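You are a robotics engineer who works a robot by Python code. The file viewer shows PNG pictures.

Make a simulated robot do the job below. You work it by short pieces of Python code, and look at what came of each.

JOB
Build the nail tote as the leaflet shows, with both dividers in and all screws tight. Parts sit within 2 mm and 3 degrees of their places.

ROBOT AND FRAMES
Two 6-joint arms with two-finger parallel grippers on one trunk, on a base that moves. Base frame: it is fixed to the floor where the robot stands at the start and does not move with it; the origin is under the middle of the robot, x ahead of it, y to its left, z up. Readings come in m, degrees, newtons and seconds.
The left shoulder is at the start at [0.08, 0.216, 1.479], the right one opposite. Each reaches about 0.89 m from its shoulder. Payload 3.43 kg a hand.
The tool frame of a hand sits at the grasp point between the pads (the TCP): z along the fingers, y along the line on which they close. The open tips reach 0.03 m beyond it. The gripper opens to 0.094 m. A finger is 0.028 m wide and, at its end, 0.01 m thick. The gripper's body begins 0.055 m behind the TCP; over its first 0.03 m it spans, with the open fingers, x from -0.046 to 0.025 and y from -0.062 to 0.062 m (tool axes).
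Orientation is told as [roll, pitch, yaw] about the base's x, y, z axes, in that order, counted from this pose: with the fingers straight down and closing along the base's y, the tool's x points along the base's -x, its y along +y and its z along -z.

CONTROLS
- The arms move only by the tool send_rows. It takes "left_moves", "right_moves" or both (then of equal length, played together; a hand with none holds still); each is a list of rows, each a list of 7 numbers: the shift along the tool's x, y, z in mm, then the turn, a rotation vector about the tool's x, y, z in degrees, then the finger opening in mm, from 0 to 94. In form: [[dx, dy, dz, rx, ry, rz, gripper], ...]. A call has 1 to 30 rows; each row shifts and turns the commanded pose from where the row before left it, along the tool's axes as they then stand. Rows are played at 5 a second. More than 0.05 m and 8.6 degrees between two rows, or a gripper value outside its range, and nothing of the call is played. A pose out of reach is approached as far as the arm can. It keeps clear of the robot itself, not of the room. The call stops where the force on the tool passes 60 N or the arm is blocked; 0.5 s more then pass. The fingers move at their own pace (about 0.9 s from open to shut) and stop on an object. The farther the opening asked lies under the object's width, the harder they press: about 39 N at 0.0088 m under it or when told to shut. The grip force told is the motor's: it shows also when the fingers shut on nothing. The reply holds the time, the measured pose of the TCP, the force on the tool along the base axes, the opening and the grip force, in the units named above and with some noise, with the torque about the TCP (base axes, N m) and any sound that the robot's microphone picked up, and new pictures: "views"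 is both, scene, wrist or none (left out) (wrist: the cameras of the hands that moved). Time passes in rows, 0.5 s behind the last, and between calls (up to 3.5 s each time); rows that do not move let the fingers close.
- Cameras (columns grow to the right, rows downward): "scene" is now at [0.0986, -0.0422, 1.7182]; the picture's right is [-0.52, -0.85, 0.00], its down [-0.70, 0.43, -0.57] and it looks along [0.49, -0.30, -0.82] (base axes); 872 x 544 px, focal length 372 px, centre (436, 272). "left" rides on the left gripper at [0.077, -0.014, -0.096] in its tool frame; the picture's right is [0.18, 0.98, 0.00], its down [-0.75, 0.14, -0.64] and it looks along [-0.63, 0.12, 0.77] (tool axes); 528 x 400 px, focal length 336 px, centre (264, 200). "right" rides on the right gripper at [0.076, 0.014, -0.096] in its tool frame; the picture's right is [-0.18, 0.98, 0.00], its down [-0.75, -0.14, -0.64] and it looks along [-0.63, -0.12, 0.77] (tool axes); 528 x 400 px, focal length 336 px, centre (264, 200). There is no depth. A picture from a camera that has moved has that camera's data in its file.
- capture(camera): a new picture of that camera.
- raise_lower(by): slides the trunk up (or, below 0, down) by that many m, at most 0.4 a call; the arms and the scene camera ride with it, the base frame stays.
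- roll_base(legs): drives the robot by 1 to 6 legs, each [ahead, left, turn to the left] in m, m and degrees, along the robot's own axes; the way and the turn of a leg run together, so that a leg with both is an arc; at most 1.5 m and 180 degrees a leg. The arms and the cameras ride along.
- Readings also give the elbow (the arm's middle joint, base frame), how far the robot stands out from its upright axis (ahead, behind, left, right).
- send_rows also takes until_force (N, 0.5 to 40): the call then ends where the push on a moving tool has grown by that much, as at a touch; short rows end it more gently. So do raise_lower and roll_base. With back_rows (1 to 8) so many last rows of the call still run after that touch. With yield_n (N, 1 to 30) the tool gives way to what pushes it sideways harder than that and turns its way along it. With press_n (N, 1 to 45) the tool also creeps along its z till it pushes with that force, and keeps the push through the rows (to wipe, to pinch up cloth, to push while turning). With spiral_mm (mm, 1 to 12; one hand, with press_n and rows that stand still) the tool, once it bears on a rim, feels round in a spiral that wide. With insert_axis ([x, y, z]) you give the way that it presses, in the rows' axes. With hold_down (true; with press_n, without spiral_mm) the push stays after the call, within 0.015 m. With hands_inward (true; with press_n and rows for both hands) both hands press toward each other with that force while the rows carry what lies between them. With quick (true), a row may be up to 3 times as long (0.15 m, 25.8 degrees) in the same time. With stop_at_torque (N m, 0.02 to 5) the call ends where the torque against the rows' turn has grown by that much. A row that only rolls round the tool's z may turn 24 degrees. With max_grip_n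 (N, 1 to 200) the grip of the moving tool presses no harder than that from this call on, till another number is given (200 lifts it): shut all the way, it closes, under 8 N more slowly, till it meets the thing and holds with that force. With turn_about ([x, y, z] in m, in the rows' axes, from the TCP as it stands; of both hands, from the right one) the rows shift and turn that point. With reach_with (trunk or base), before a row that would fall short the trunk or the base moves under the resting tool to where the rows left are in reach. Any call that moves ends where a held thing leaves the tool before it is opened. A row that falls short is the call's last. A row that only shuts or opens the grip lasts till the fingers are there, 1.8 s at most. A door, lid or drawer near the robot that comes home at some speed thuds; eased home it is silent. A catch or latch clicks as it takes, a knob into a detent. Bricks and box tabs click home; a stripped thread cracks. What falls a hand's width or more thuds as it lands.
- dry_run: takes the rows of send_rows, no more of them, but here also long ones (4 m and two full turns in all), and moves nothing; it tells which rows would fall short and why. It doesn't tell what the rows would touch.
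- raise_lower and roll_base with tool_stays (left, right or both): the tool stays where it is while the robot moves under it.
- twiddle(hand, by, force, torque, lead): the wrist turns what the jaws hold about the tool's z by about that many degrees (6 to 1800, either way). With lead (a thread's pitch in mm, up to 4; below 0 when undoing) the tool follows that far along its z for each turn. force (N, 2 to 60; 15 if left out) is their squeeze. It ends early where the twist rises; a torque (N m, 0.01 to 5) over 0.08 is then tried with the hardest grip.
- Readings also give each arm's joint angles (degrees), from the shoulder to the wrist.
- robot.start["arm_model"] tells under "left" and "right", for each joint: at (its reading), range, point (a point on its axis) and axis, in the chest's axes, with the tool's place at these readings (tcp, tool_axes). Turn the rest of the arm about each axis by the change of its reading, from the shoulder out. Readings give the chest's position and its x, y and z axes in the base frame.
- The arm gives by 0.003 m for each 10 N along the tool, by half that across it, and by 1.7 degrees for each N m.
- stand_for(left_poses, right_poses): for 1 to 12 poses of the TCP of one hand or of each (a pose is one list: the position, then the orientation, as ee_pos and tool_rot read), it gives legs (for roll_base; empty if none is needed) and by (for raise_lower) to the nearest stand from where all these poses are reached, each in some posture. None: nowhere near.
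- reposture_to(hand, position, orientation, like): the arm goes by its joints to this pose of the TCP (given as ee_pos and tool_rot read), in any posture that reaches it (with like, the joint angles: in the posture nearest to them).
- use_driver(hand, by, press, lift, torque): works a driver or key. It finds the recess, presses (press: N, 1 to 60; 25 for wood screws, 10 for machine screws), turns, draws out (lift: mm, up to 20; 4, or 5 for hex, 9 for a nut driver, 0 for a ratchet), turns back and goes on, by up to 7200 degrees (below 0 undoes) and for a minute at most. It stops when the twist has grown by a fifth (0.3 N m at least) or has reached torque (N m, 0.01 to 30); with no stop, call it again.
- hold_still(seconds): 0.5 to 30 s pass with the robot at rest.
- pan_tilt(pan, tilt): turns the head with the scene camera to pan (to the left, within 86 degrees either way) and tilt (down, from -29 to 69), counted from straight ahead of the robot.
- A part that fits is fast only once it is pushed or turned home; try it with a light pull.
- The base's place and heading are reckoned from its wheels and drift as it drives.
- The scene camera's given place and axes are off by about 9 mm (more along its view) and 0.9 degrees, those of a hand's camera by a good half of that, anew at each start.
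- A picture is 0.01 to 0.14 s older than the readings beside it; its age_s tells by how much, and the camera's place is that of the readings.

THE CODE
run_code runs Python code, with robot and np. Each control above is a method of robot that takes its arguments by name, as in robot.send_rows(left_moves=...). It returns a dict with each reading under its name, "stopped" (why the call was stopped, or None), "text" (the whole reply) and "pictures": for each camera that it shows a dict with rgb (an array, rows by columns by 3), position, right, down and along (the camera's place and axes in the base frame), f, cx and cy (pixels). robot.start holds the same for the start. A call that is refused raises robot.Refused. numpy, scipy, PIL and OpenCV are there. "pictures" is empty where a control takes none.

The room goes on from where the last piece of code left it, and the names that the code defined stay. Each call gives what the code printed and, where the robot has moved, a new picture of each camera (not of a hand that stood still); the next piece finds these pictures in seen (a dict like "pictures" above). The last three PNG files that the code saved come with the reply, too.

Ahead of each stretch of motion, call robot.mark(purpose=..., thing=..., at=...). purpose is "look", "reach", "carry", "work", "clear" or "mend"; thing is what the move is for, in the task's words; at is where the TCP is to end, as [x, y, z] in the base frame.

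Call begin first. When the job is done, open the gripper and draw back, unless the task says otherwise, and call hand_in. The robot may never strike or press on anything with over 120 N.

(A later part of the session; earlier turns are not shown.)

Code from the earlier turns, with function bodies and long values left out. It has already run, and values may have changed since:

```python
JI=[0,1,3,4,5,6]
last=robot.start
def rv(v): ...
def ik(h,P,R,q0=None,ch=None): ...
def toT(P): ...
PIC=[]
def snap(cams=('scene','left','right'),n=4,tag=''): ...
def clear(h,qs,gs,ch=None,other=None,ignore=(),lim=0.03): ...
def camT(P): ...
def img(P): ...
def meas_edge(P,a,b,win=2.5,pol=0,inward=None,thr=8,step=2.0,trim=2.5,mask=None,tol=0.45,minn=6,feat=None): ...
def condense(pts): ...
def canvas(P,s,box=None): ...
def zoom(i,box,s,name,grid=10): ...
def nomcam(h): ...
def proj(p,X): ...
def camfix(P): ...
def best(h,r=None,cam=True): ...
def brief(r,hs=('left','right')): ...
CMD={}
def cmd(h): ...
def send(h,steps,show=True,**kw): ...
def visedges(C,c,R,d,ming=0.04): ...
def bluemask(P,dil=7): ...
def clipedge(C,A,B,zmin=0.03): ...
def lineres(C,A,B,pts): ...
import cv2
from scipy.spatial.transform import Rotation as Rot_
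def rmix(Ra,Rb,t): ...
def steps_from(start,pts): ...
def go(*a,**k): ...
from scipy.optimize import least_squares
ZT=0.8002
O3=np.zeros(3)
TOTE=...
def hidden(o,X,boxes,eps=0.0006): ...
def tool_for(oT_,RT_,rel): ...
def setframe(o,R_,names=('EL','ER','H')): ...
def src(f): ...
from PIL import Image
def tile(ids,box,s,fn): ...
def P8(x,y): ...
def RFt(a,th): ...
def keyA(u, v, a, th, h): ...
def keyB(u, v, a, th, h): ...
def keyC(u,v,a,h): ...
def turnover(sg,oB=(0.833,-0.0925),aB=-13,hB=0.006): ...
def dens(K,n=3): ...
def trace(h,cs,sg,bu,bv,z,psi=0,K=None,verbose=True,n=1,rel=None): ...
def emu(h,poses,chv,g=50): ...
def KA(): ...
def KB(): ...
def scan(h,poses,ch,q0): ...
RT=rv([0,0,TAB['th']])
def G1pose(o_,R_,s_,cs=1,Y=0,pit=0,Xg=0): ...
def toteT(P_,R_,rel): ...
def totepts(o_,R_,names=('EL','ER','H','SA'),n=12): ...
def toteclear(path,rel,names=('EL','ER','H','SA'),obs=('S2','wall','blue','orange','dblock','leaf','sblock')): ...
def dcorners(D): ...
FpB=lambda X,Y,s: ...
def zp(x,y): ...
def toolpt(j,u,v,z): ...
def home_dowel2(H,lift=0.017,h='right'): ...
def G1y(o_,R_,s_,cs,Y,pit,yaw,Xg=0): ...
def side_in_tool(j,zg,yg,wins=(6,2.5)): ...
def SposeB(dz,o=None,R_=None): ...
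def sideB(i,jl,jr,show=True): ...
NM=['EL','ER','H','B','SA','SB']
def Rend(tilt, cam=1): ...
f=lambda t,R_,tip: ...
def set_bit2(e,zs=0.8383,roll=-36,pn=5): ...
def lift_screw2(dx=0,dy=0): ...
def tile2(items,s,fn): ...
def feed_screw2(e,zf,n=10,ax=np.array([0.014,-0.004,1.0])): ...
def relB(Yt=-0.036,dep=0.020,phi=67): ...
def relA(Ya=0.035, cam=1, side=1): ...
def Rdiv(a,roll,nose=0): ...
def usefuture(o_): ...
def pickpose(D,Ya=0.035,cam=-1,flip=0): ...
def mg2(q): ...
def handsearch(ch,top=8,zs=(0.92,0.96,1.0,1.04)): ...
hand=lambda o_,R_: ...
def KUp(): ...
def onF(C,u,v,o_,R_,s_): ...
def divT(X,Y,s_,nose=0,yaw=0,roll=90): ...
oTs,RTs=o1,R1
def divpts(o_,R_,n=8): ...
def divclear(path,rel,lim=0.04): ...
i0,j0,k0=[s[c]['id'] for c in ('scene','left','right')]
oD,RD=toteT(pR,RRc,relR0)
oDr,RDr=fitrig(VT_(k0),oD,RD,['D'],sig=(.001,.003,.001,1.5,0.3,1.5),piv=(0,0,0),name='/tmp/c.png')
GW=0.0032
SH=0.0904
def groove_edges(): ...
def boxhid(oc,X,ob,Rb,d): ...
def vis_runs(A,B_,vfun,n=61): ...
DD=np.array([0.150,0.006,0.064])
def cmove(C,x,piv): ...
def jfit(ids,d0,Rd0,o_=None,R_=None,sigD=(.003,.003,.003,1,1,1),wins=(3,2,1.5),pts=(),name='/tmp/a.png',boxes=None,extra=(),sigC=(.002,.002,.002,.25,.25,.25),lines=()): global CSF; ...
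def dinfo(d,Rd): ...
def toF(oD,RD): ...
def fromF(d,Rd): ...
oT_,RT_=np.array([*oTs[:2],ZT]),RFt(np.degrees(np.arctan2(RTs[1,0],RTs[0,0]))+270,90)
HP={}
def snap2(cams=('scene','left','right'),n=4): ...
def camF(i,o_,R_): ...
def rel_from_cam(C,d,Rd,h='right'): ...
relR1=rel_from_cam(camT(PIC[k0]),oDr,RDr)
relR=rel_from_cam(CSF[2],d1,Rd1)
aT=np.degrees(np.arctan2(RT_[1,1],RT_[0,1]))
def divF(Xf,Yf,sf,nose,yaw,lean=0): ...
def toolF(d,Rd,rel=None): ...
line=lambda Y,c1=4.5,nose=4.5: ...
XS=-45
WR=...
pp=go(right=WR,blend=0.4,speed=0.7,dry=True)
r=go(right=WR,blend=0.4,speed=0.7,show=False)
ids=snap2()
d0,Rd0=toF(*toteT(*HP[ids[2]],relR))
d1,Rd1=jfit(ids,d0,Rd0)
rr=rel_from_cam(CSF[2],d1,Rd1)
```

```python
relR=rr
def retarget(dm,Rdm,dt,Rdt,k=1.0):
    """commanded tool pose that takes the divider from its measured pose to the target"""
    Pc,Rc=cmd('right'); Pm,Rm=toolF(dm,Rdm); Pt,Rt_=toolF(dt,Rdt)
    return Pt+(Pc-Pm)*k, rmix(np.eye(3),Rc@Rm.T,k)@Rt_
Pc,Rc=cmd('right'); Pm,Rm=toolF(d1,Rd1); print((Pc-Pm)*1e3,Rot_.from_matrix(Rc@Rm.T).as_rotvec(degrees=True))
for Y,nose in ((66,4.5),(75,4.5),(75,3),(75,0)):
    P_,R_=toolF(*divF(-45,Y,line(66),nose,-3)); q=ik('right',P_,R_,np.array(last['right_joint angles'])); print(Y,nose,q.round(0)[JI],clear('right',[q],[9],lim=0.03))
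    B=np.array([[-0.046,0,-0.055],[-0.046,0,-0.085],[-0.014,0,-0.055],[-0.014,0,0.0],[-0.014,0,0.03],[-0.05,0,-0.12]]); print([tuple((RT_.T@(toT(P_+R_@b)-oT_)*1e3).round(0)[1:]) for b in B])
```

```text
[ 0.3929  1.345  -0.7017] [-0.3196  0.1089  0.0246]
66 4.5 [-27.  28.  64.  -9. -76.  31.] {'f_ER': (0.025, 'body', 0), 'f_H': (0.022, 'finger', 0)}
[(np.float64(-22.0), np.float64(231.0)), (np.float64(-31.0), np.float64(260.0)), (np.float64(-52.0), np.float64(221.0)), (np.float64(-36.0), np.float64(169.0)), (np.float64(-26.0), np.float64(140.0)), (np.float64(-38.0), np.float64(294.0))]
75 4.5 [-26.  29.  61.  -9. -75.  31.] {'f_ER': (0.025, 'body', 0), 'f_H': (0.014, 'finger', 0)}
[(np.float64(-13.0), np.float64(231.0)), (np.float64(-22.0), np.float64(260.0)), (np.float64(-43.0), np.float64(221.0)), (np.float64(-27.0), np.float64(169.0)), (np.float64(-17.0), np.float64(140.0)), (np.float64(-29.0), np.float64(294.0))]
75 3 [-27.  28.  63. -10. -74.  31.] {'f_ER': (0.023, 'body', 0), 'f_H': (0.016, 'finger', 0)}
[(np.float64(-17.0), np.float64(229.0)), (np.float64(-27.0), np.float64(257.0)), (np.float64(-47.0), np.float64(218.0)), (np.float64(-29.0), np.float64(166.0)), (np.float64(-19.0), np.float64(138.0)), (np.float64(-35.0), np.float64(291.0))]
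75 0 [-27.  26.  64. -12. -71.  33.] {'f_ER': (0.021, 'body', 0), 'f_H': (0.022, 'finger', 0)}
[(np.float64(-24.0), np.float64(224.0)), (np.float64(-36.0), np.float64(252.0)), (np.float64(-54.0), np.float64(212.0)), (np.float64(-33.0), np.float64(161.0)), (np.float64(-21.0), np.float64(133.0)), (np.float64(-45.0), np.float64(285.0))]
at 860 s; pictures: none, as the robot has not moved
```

```python
WR=[retarget(d1,Rd1,*divF(-44.3,-17,line(-17),4.5,-3))+(0,),retarget(d1,Rd1,*divF(-43.6,20,line(20),4.5,-3),0.8)+(0,),retarget(d1,Rd1,*divF(-43.2,64,line(64),4.5,-3),0.7)+(0,)]
st=cmd('right'); pts=[WR[0]]+[(WR[0][0]+(WR[1][0]-WR[0][0])*t,WR[1][1],0) for t in (0.4,1)]+[(WR[1][0]+(WR[2][0]-WR[1][0])*t,WR[2][1],0) for t in (0.45,0.8,1)]
r=send('right',steps_from(st,pts))
ids=snap2(); d0,Rd0=toF(*toteT(*HP[ids[2]],relR)); dinfo(d0,Rd0)
d1,Rd1=jfit(ids,d0,Rd0); dinfo(d1,Rd1)
rr=rel_from_cam(CSF[2],d1,Rd1); print(rr[0],Rot_.from_matrix(relB()[1].T@rr[1]).as_rotvec(degrees=True))
zoom(ids[1],(220,110,320,200),9,'/tmp/b.png',False);
```

```text
t 861.8 stopped: None
  left [0.6717, -0.3408, 1.0213] [-69.8, 0.0, -17.7] F [0.5, 0.4, 0.1]  T [-0.03, 0.01, 0.0] w 0.082 gf 0.1
  right [0.7092, -0.5547, 0.9654] [0.2, -18.1, -27.4] F [1.1, 0.5, -0.6]  T [0.03, 0.03, 0.01] w 0.0091 gf 39.3
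  > stops so far: 2, the hardest at 89 N
pics {'scene': 448, 'left': 449, 'right': 450}
far-bottom [-42.73  64.13  85.15] near-bottom [-50.7  -85.24  96.33] yaw -3.05 nose 4.28 lean-right -0.06
edges [{'T': 19, 'G': 0, 'D': 0}, {'T': 22, 'G': 0, 'D': 5}, {'T': 11, 'G': 2, 'D': 6}] rms 0.91 shift [-1.84  0.89  0.74  0.06  0.42  0.11] +- [0.35 0.28 0.34 0.12 0.26 0.18]
cam shifts [array([ 0. ,  0.3, -0.1, -0.1, -0. ,  0. ]), array([-0.9,  0.6,  0.7,  0.1, -0.1, -0. ]), array([-0.8,  0.4, -0.5,  0.1,  0.2,  0.1])]
far-bottom [-43.91  62.13  85.5 ] near-bottom [-51.58 -87.17  97.78] yaw -2.94 nose 4.69 lean-right 0.01
[-0.026   0.0005  0.052 ] [-0.3606 -0.0966  0.3033]
at 862 s; pictures: scene, right, a.png, b.png
```

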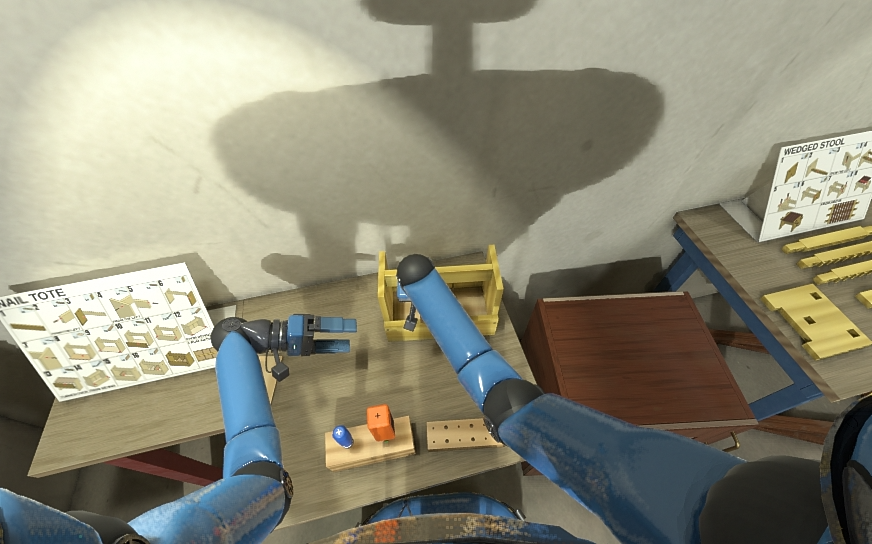

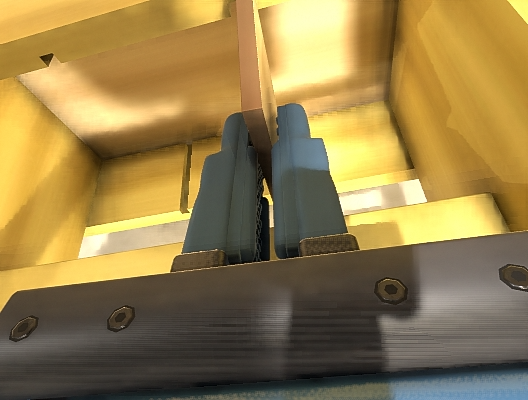

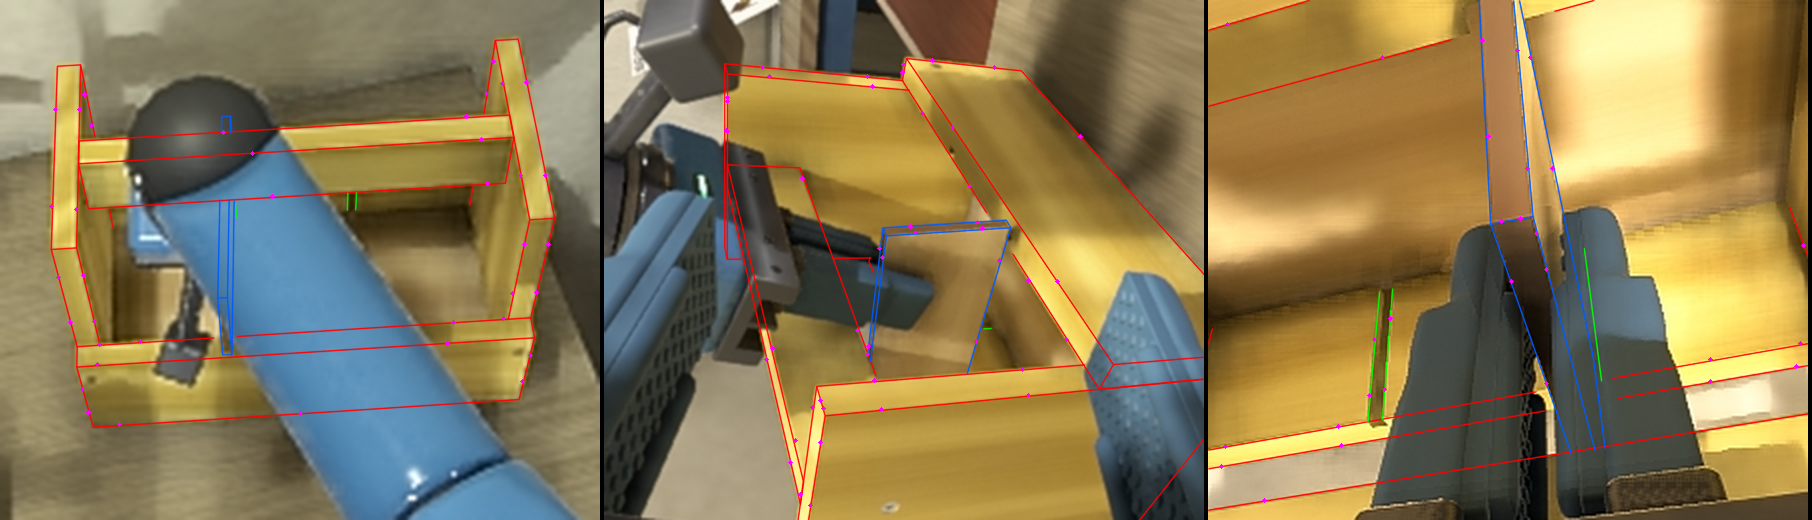

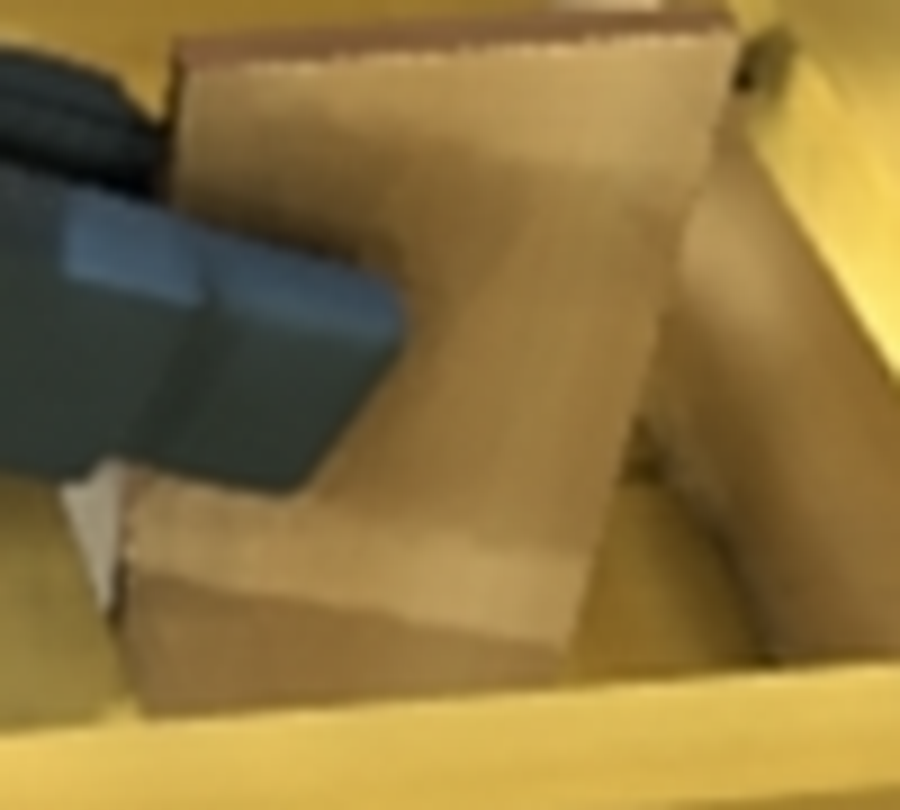

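```python
eX,eY=RT@RT_[:,0],RT@RT_[:,1]; eL=RT@RT_@Rd1[:,0]
robot.mark(purpose='work',thing='first divider, far end into its groove',at=[float(x) for x in toolF(*divF(XS,75,83,3,0))[0]])
pA=best('right')[0]
steps=[(eL*0.0025+eX*0.0004,O3,0),(eL*0.0015+eX*0.0002,O3,0)]+[(eL*0.001,O3,0)]*8
r=send('right',steps,until_force=2.2)
ids=snap2(); d0,Rd0=toF(*toteT(*HP[ids[2]],relR)); dinfo(d0,Rd0)
d1,Rd1=jfit(ids,d0,Rd0); dinfo(d1,Rd1)
rr=rel_from_cam(CSF[2],d1,Rd1); print(rr[0],Rot_.from_matrix(relB()[1].T@rr[1]).as_rotvec(degrees=True))
```

```text
t 864.2 stopped: stopped in row 10 (right hand): the force on the tool changed by as much as was asked; the commanded pose now lies on the row's line, as far along as the tool got
  left [0.6719, -0.3409, 1.0213] [-69.8, 0.0, -17.7] F [0.4, -0.4, 0.0]  T [-0.03, 0.0, 0.0] w 0.082 gf 0.1
  right [0.7167, -0.5573, 0.9631] [0.2, -18.0, -27.4] F [-0.5, 0.4, 0.2]  T [0.0, 0.07, 0.0] w 0.0091 gf 39.0
  > stops so far: 2, the hardest at 89 N
  > stopped in row 10 (right hand): the force on the tool changed by as much as was asked; the commanded pose now lies on the row's line, as far along as the tool got
pics {'scene': 451, 'left': 452, 'right': 453}
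far-bottom [-43.14  71.98  82.63] near-bottom [-51.06 -77.37  94.18] yaw -3.03 nose 4.42 lean-right -0.09
edges [{'T': 19, 'G': 0, 'D': 0}, {'T': 22, 'G': 0, 'D': 5}, {'T': 10, 'G': 2, 'D': 6}] rms 0.81 shift [-1.9   0.61  1.12  0.09  1.19 -0.02] +- [0.35 0.27 0.36 0.12 0.28 0.19]
cam shifts [array([-0.1,  0.4,  0. , -0. , -0. , -0. ]), array([-0.9,  0.8,  0.5,  0.1, -0. , -0. ]), array([-0.6,  0.9,  0.6,  0.1,  0.2,  0.1])]
far-bottom [-43.91  69.41  82.4 ] near-bottom [-51.88 -79.66  97.05] yaw -3.06 nose 5.61 lean-right -0.01
[-0.0253  0.0003  0.0525] [-0.355   0.723   0.1577]
at 864 s; pictures: scene, right, a.png
```

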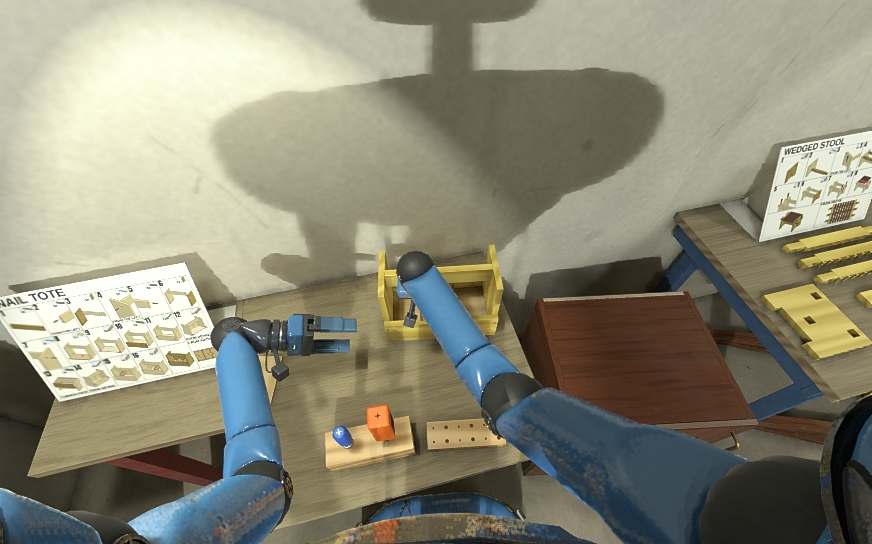

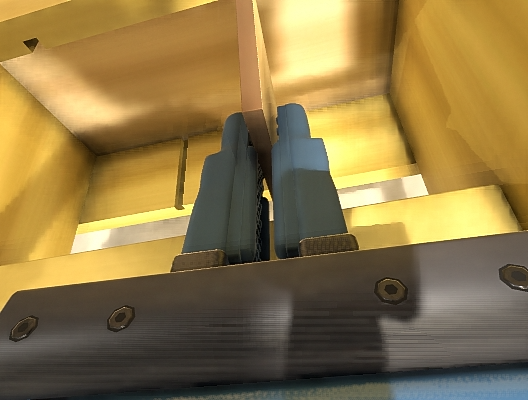

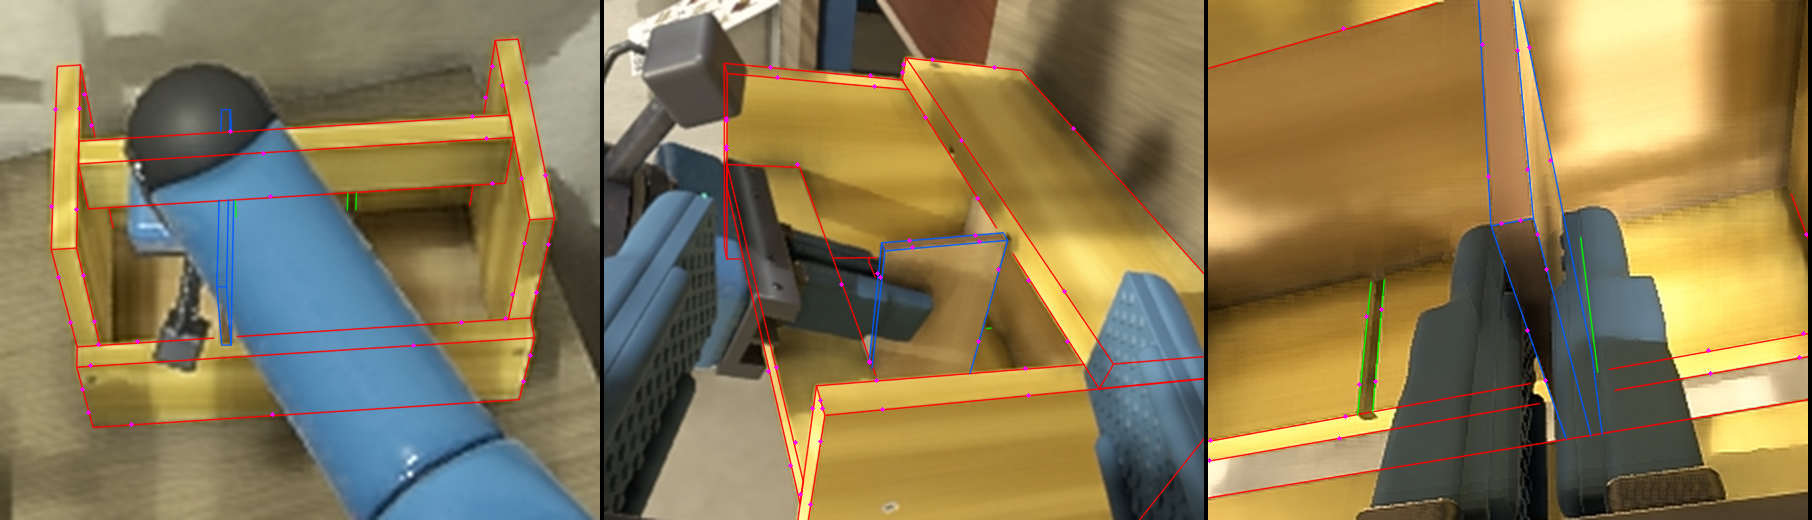

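```python
def FT(r=None,h='right'):
    r=r or last; import re
    m=[k for k in r if h in k and 'mean' in k]; F=np.array(r[m[0]] if m else r[h+'_force']); return (RT_.T@RT.T@F).round(2),(RT_.T@RT.T@np.array(r[h+'_wrist_torque'])).round(3)
steps=[(eY*0.0007,O3,0)]+[(-eX*0.0005+eY*0.00012,O3,0)]*6+[(O3,O3,0)]*3
r=send('right',steps); print(FT())
ids=snap2(); d0,Rd0=toF(*toteT(*HP[ids[2]],relR)); dinfo(d0,Rd0)
d1,Rd1=jfit(ids,d0,Rd0); dinfo(d1,Rd1)
rr=rel_from_cam(CSF[2],d1,Rd1); print(rr[0],Rot_.from_matrix(relB()[1].T@rr[1]).as_rotvec(degrees=True))
tile([447,450,453,ids[2]],(225,0,300,200),5,'/tmp/b.png')
```

```text
t 866.3 stopped: None
  left [0.6717, -0.3407, 1.0214] [-69.8, 0.0, -17.7] F [-0.4, 0.0, 1.0] [-0.16, 0.23, -0.12] T [-0.01, 0.01, 0.0] w 0.082 gf 0.0
  right [0.7188, -0.5565, 0.9636] [0.1, -18.1, -27.5] F [-0.9, 0.6, 0.6] [-0.84, 0.24, 0.19] T [0.0, 0.03, -0.03] w 0.0091 gf 39.3
  > stops so far: 2, the hardest at 89 N
(array([ 0.12, -0.87,  0.19]), array([-0.027, -0.012, -0.03 ]))
pics {'scene': 454, 'left': 455, 'right': 456}
far-bottom [-44.54  73.28  83.69] near-bottom [-52.7  -76.08  94.94] yaw -3.12 nose 4.30 lean-right -0.09
edges [{'T': 19, 'G': 0, 'D': 0}, {'T': 22, 'G': 0, 'D': 5}, {'T': 10, 'G': 2, 'D': 6}] rms 0.88 shift [-2.65  0.6  -0.12  0.    1.72 -0.07] +- [0.36 0.28 0.36 0.12 0.28 0.19]
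cam shifts [array([-0. ,  0.2,  0. , -0.1, -0. , -0. ]), array([-0.9,  0.7,  0.7,  0.1, -0. , -0. ]), array([-0.8,  0.3, -0.1,  0.1,  0.2,  0.2])]
far-bottom [-45.25  69.5   81.61] near-bottom [-53.57 -79.44  97.34] yaw -3.20 nose 6.02 lean-right -0.09
[-0.025   0.0002  0.0529] [-0.4184  1.198   0.0441]
at 866 s; pictures: scene, a.png, b.png
```

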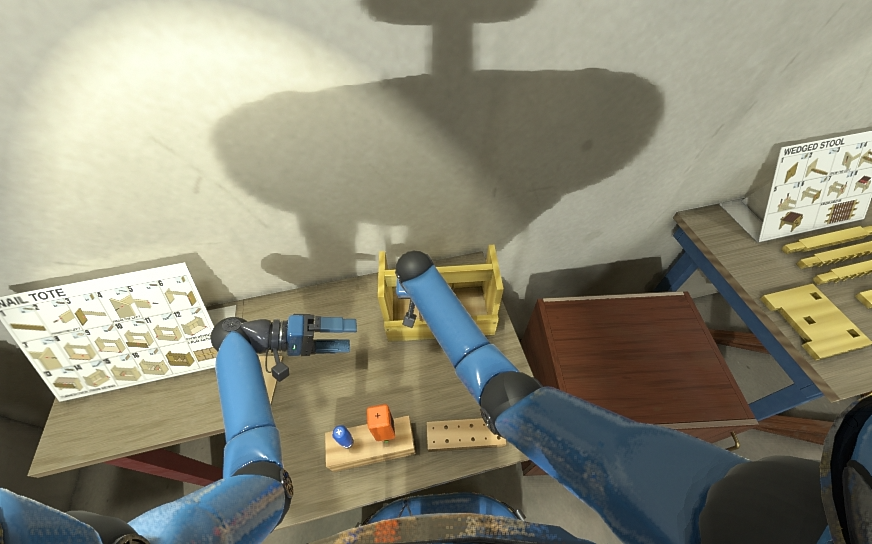

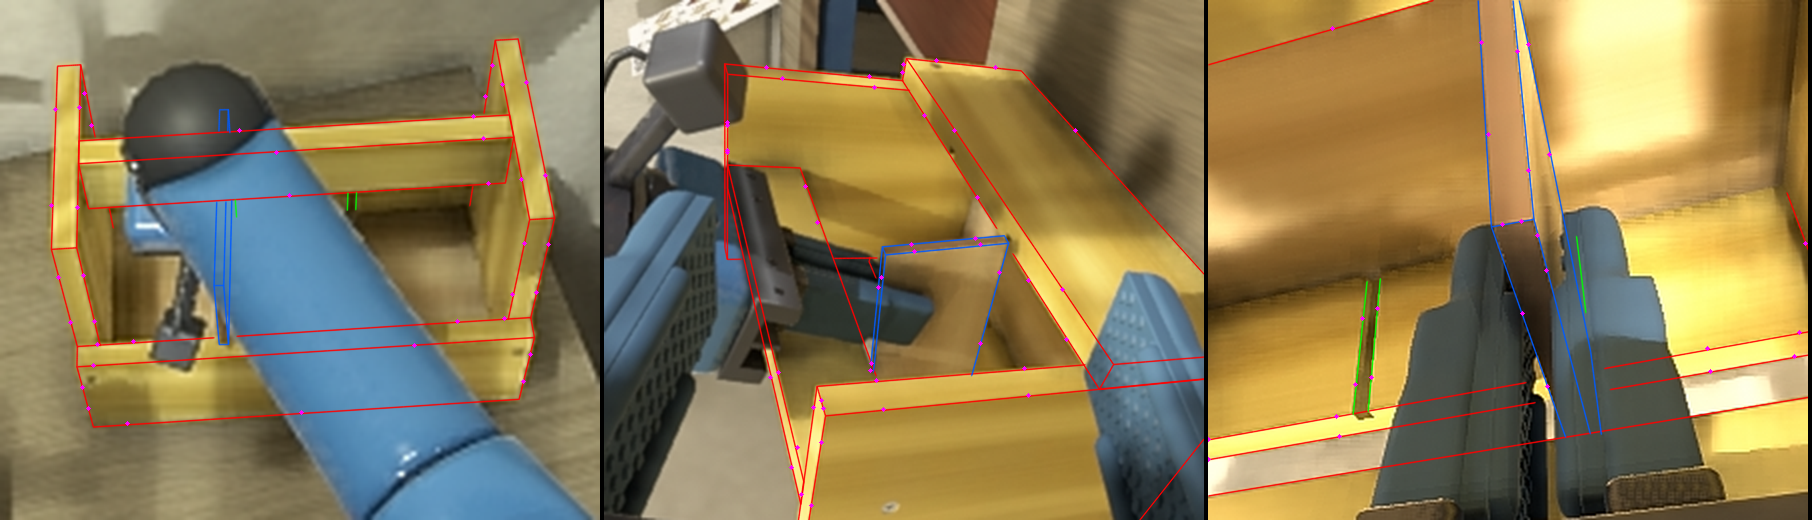

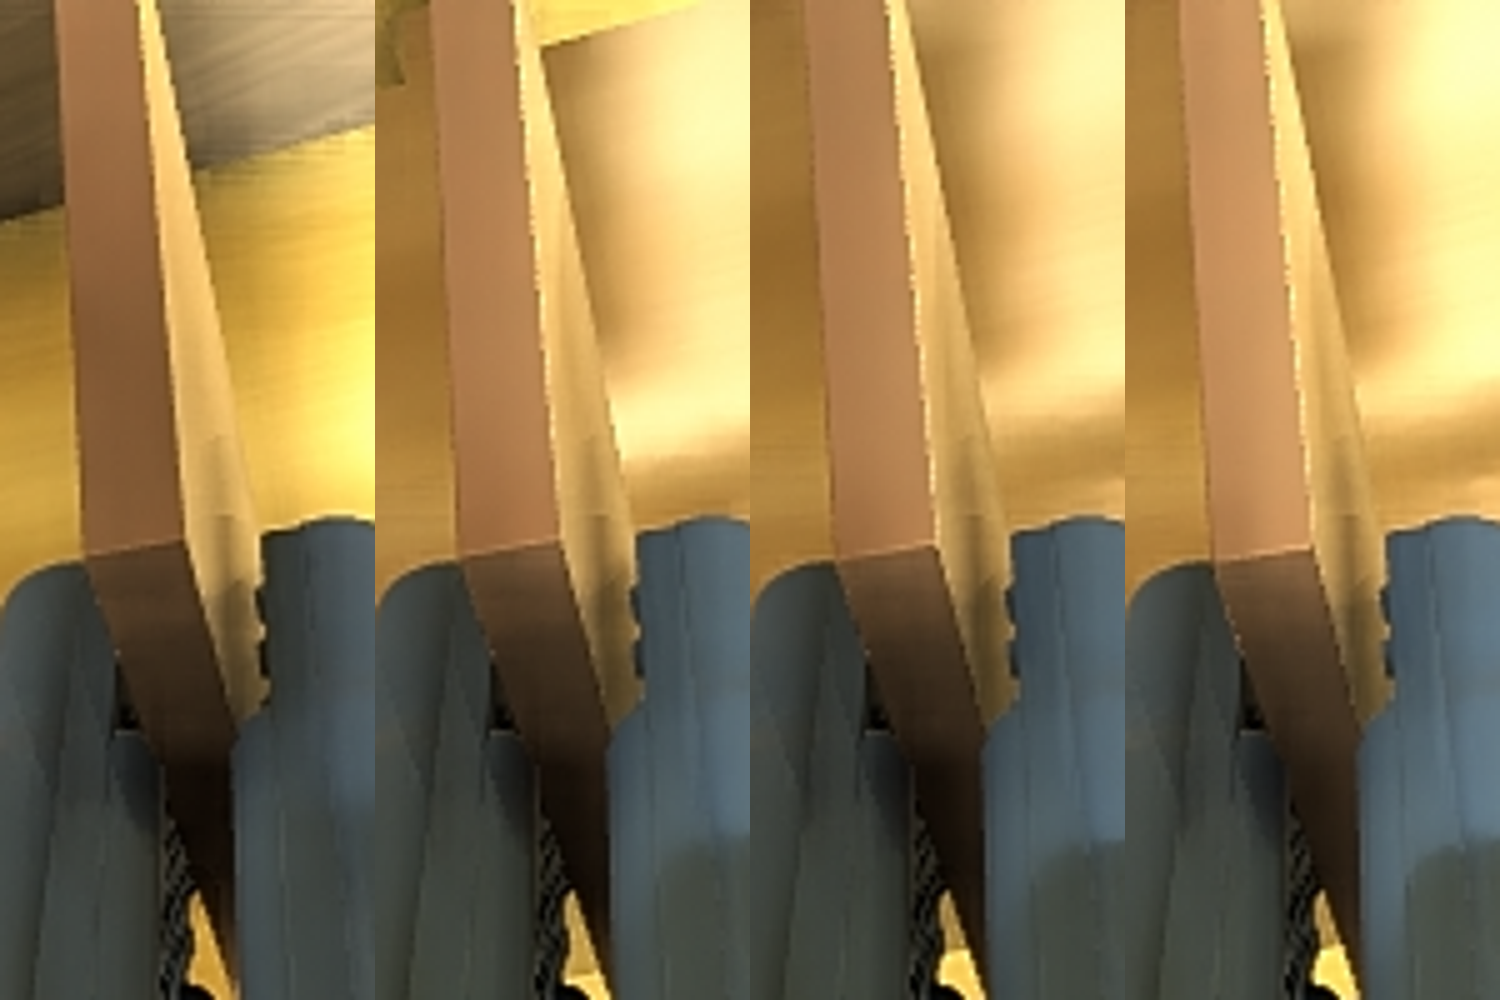

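```python
def look(show=True):
    global ids,d1,Rd1,rr
    ids=snap2(); d0,Rd0=toF(*toteT(*HP[ids[2]],rr)); dinfo(d0,Rd0)
    d1,Rd1=jfit(ids,d0,Rd0,name='/tmp/a.png' if show else None); dinfo(d1,Rd1)
    rr=rel_from_cam(CSF[2],d1,Rd1); print('rel',(rr[0]*1e3).round(1),Rot_.from_matrix(relB()[1].T@rr[1]).as_rotvec(degrees=True).round(2))
steps=[(-eX*0.0004+eY*0.0001,O3,0)]*4+[(O3,O3,0)]*4
r=send('right',steps); print(FT()); look()
```

```text
t 868.0 stopped: None
  left [0.6718, -0.3409, 1.0214] [-69.8, 0.0, -17.7] F [0.3, 0.4, 0.2] [0.3, 0.14, 0.13] T [-0.02, 0.02, 0.02] w 0.082 gf 0.1
  right [0.7201, -0.5552, 0.9633] [0.1, -18.1, -27.5] F [-0.3, -0.6, -0.2] [-0.31, -0.19, -0.23] T [-0.01, 0.06, -0.08] w 0.0091 gf 38.8
  > stops so far: 2, the hardest at 89 N
(array([ 0.3 , -0.21, -0.23]), array([-0.051, -0.033, -0.08 ]))
pics {'scene': 457, 'left': 458, 'right': 459}
far-bottom [-45.67  70.15  80.74] near-bottom [-54.67 -78.72  96.76] yaw -3.46 nose 6.13 lean-right -0.34
edges [{'T': 19, 'G': 0, 'D': 0}, {'T': 23, 'G': 0, 'D': 5}, {'T': 10, 'G': 2, 'D': 6}] rms 0.93 shift [ 0.47  0.73  0.61  0.04  0.11 -0.05] +- [0.38 0.27 0.35 0.12 0.27 0.18]
cam shifts [array([ 0.1,  0.2,  0. , -0.1, -0. , -0. ]), array([-0.9,  0.6,  0.7,  0.1, -0.1, -0.1]), array([-1. ,  1. ,  0.4,  0.1,  0.2,  0.2])]
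far-bottom [-46.33  70.65  81.16] near-bottom [-55.48 -78.18  97.45] yaw -3.51 nose 6.24 lean-right -0.31
rel [-24.7  -0.1  52.8] [-0.58  1.38 -0.19]
at 868 s; pictures: scene, a.png
```

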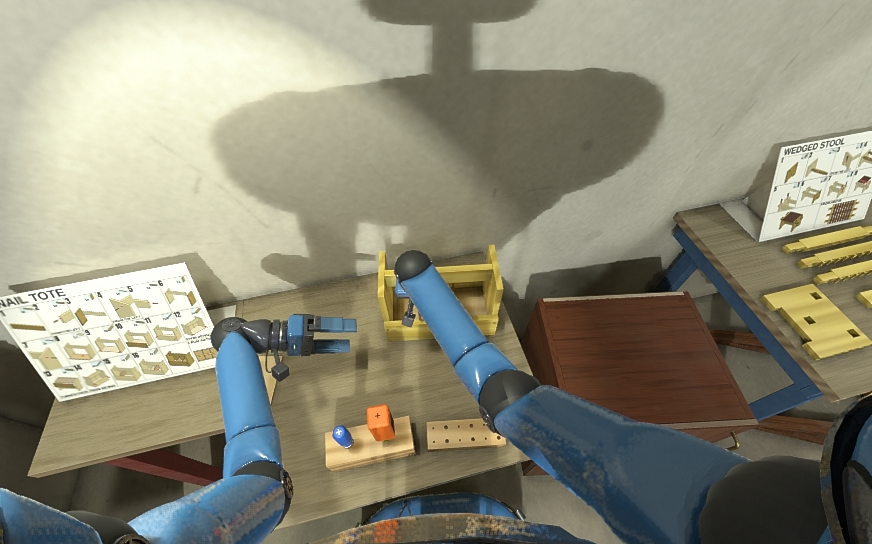

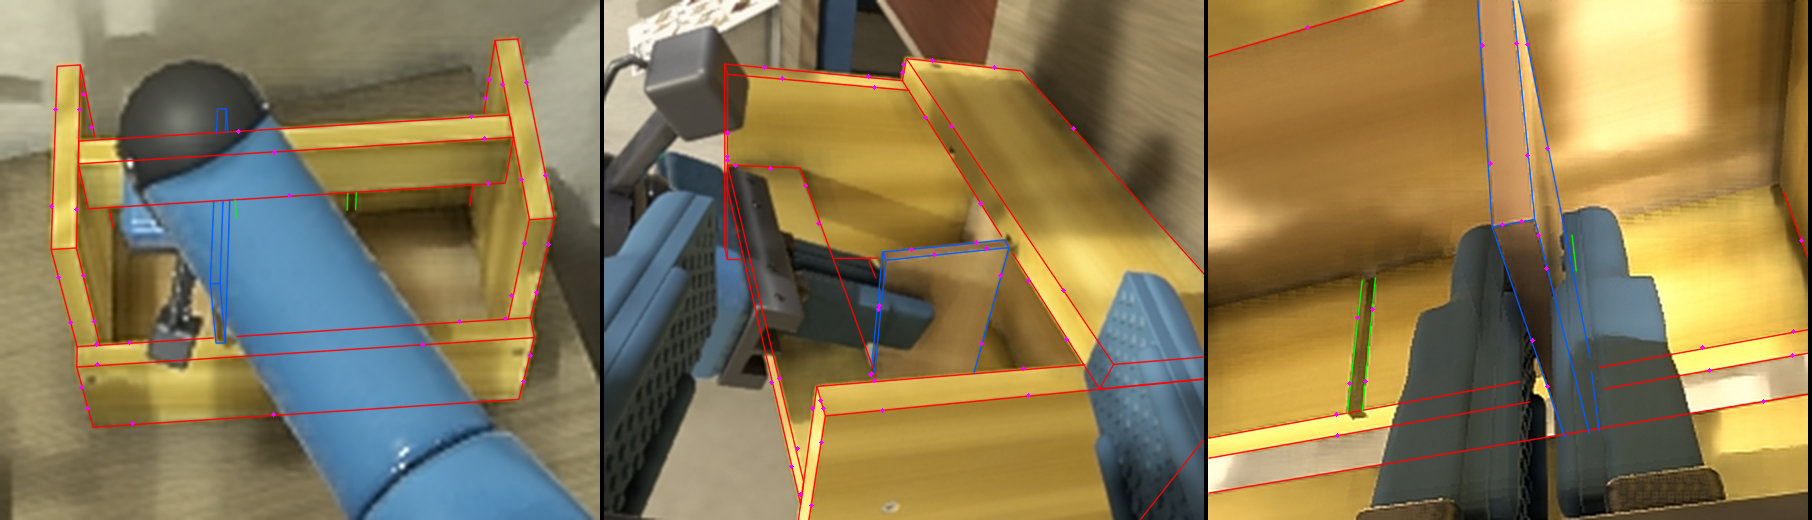

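```python
def divFN(far,Xn,sn,lean=0):
    nose=np.degrees(np.arcsin((sn-far[2])/150)); yaw=np.degrees(np.arcsin((Xn-far[0])/150)); return divF(*far,nose,yaw,lean)
def path_to(dm,Rdm,tg,rel,extra=None,n=6):
    """rows that take the divider from its measured pose through targets, as relative moves of the commanded pose"""
    Pm,Rm=toolF(dm,Rdm,rel); Pc,Rc=cmd('right'); pts=[]; prev=(dm,Rdm)
    for (dt,Rdt),m in tg:
        for t in np.linspace(0,1,m+1)[1:]:
            P_,R_=toolF(prev[0]+(dt-prev[0])*t,rmix(prev[1],Rdt,t),rel); pts.append((P_+(Pc-Pm),R_@Rm.T@Rc,0))
        prev=(dt,Rdt)
    return steps_from((Pc,Rc),pts)
Pc,Rc=cmd('right'); Pm,Rm=toolF(d1,Rd1,rr); print('cmd-meas',(RT_.T@RT.T@(Pc-Pm)*1e3).round(1))
tg=[(divFN((-45.6,73.5,81.5),-53.5,96.3,0),2),(divFN((-44.6,75.2,82.5),-46.5,92.3,1.2),6)]
steps=path_to(d1,Rd1,tg,rr); print(np.round([RT_.T@RT.T@s_[0]*1e3 for s_ in steps],2))
r=send('right',steps+[(O3,O3,0)]*2); print(FT()); look()
zoom(ids[1],(270,95,330,145),14,'/tmp/b.png',False);
```

```text
cmd-meas [-0.7 -1.1 -0.7]
[[ 1.01  0.98 -0.39]
 [ 1.01  0.98 -0.39]
 [ 1.15 -0.19 -0.46]
 [ 1.15 -0.19 -0.46]
 [ 1.15 -0.19 -0.47]
 [ 1.15 -0.18 -0.47]
 [ 1.15 -0.18 -0.47]
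 [ 1.15 -0.17 -0.47]]
t 870.5 stopped: None
  left [0.6718, -0.3408, 1.0213] [-69.9, 0.0, -17.6] F [-0.5, -0.2, -0.3] [0.0, -0.55, 0.01] T [-0.01, 0.02, 0.0] w 0.082 gf 0.1
  right [0.7173, -0.5638, 0.9602] [1.6, -20.6, -25.4] F [0.2, 0.5, 0.6] [-0.21, -0.03, -0.17] T [0.01, 0.05, 0.07] w 0.0091 gf 39.1
  > stops so far: 2, the hardest at 89 N
(array([ 0.11, -0.18, -0.17]), array([-0.05 , -0.011,  0.07 ]))
pics {'scene': 460, 'left': 461, 'right': 462}
far-bottom [-42.81  74.08  82.48] near-bottom [-45.4  -75.55  92.62] yaw -0.99 nose 3.88 lean-right 0.95
edges [{'T': 19, 'G': 0, 'D': 0}, {'T': 22, 'G': 0, 'D': 5}, {'T': 9, 'G': 2, 'D': 6}] rms 0.83 shift [0.39 1.64 0.04 0.4  0.09 0.46] +- [0.34 0.27 0.34 0.13 0.27 0.18]
cam shifts [array([-0.1,  0.2, -0. , -0. , -0. ,  0. ]), array([-0.9,  0.5,  0.5,  0.1, -0. , -0.1]), array([-1.3,  0.6,  0.2,  0.1,  0.2,  0.1])]
far-bottom [-45.28  74.46  82.43] near-bottom [-46.66 -75.18  92.77] yaw -0.53 nose 3.95 lean-right 1.37
rel [-24.5   0.3  53.2] [-0.4   1.61  0.15]
at 870 s; pictures: scene, right, a.png, b.png
```

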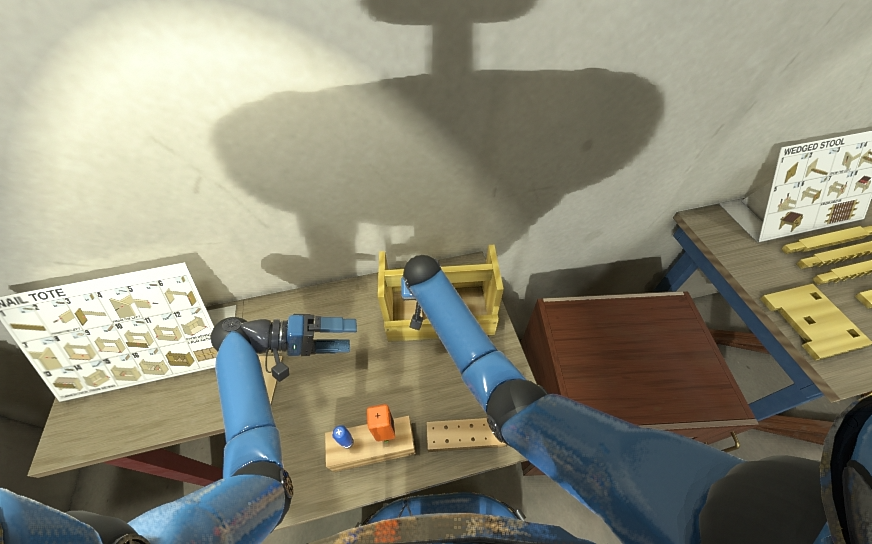

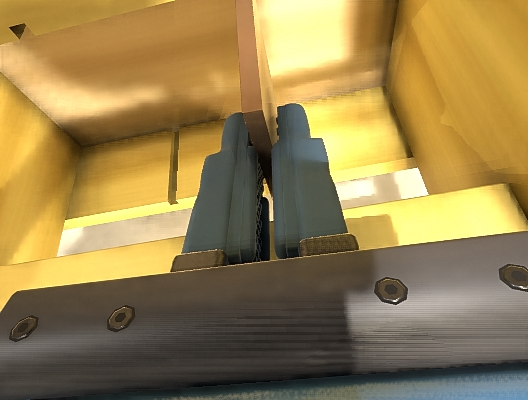

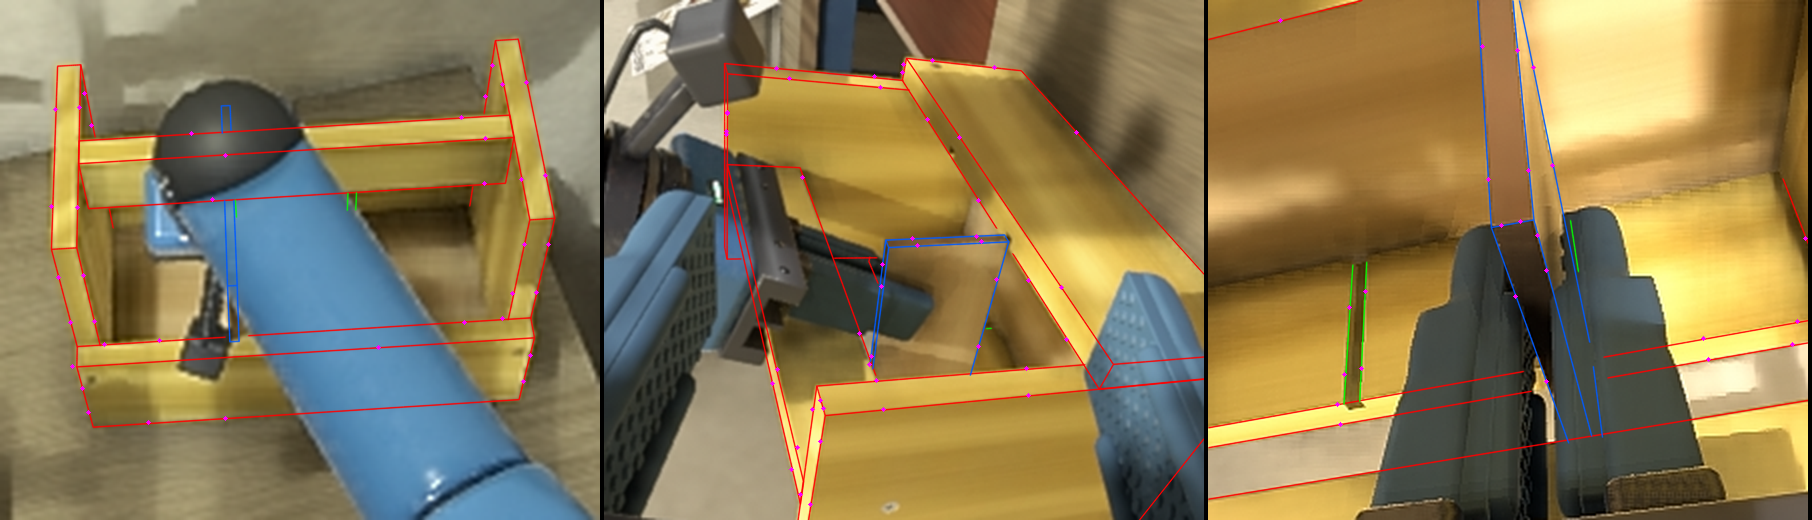

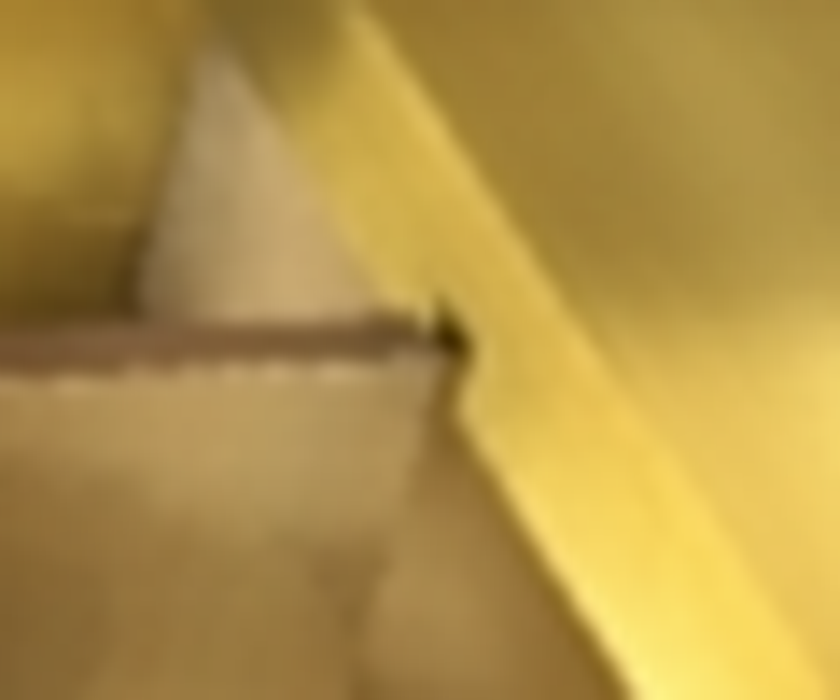

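```python
robot.mark(purpose='work',thing='first divider, near end into its groove',at=[float(x) for x in toolF(*divF(XS,75,82,1,0),rr)[0]])
tg=[(divFN((-45.9,75.2,82.4),-46.6,90.0,1.3),3),(divFN((-46.2,75.6,82.4),-44.9,88.6,1.2),5)]
steps=path_to(d1,Rd1,tg,rr); print(np.round([RT_.T@RT.T@s_[0]*1e3 for s_ in steps],2))
r=send('right',steps+[(O3,O3,0)]*3); print(FT()); look()
zoom(ids[1],(270,95,330,145),14,'/tmp/b.png',False);
```

```text
[[-0.07 -0.22 -0.71]
 [-0.07 -0.22 -0.71]
 [-0.07 -0.22 -0.71]
 [ 0.22 -0.06 -0.22]
 [ 0.23 -0.06 -0.22]
 [ 0.23 -0.06 -0.22]
 [ 0.23 -0.05 -0.22]
 [ 0.23 -0.05 -0.22]]
t 872.8 stopped: None
  left [0.6717, -0.3408, 1.0214] [-69.9, 0.0, -17.6] F [-0.7, 0.1, 0.0] [0.1, -0.16, 0.12] T [-0.05, 0.02, 0.02] w 0.082 gf 0.1
  right [0.7165, -0.5643, 0.9569] [1.7, -21.9, -24.5] F [-1.0, 0.5, 0.2] [-0.76, 0.45, -0.09] T [0.0, 0.03, 0.02] w 0.0091 gf 39.3
  > stops so far: 2, the hardest at 89 N
(array([-0.1 , -0.88, -0.09]), array([-0.027, -0.012,  0.02 ]))
pics {'scene': 463, 'left': 464, 'right': 465}
far-bottom [-45.31  75.04  80.75] near-bottom [-44.59 -74.78  87.91] yaw 0.27 nose 2.74 lean-right 1.15
edges [{'T': 19, 'G': 0, 'D': 0}, {'T': 22, 'G': 0, 'D': 5}, {'T': 9, 'G': 2, 'D': 6}] rms 0.84 shift [ 0.17  0.18  0.61  0.11  0.27 -0.05] +- [0.34 0.28 0.35 0.13 0.26 0.18]
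cam shifts [array([-0. ,  0.3,  0.1, -0. , -0. , -0. ]), array([-0.9,  0.4,  0.5,  0.1, -0. , -0.1]), array([-0.4,  0.5,  0.9,  0.1,  0.1,  0.2])]
far-bottom [-45.48  75.07  81.01] near-bottom [-44.89 -74.72  88.89] yaw 0.23 nose 3.01 lean-right 1.25
rel [-24.3   0.1  53.4] [-0.42  1.96 -0.07]
at 873 s; pictures: scene, right, a.png, b.png
```

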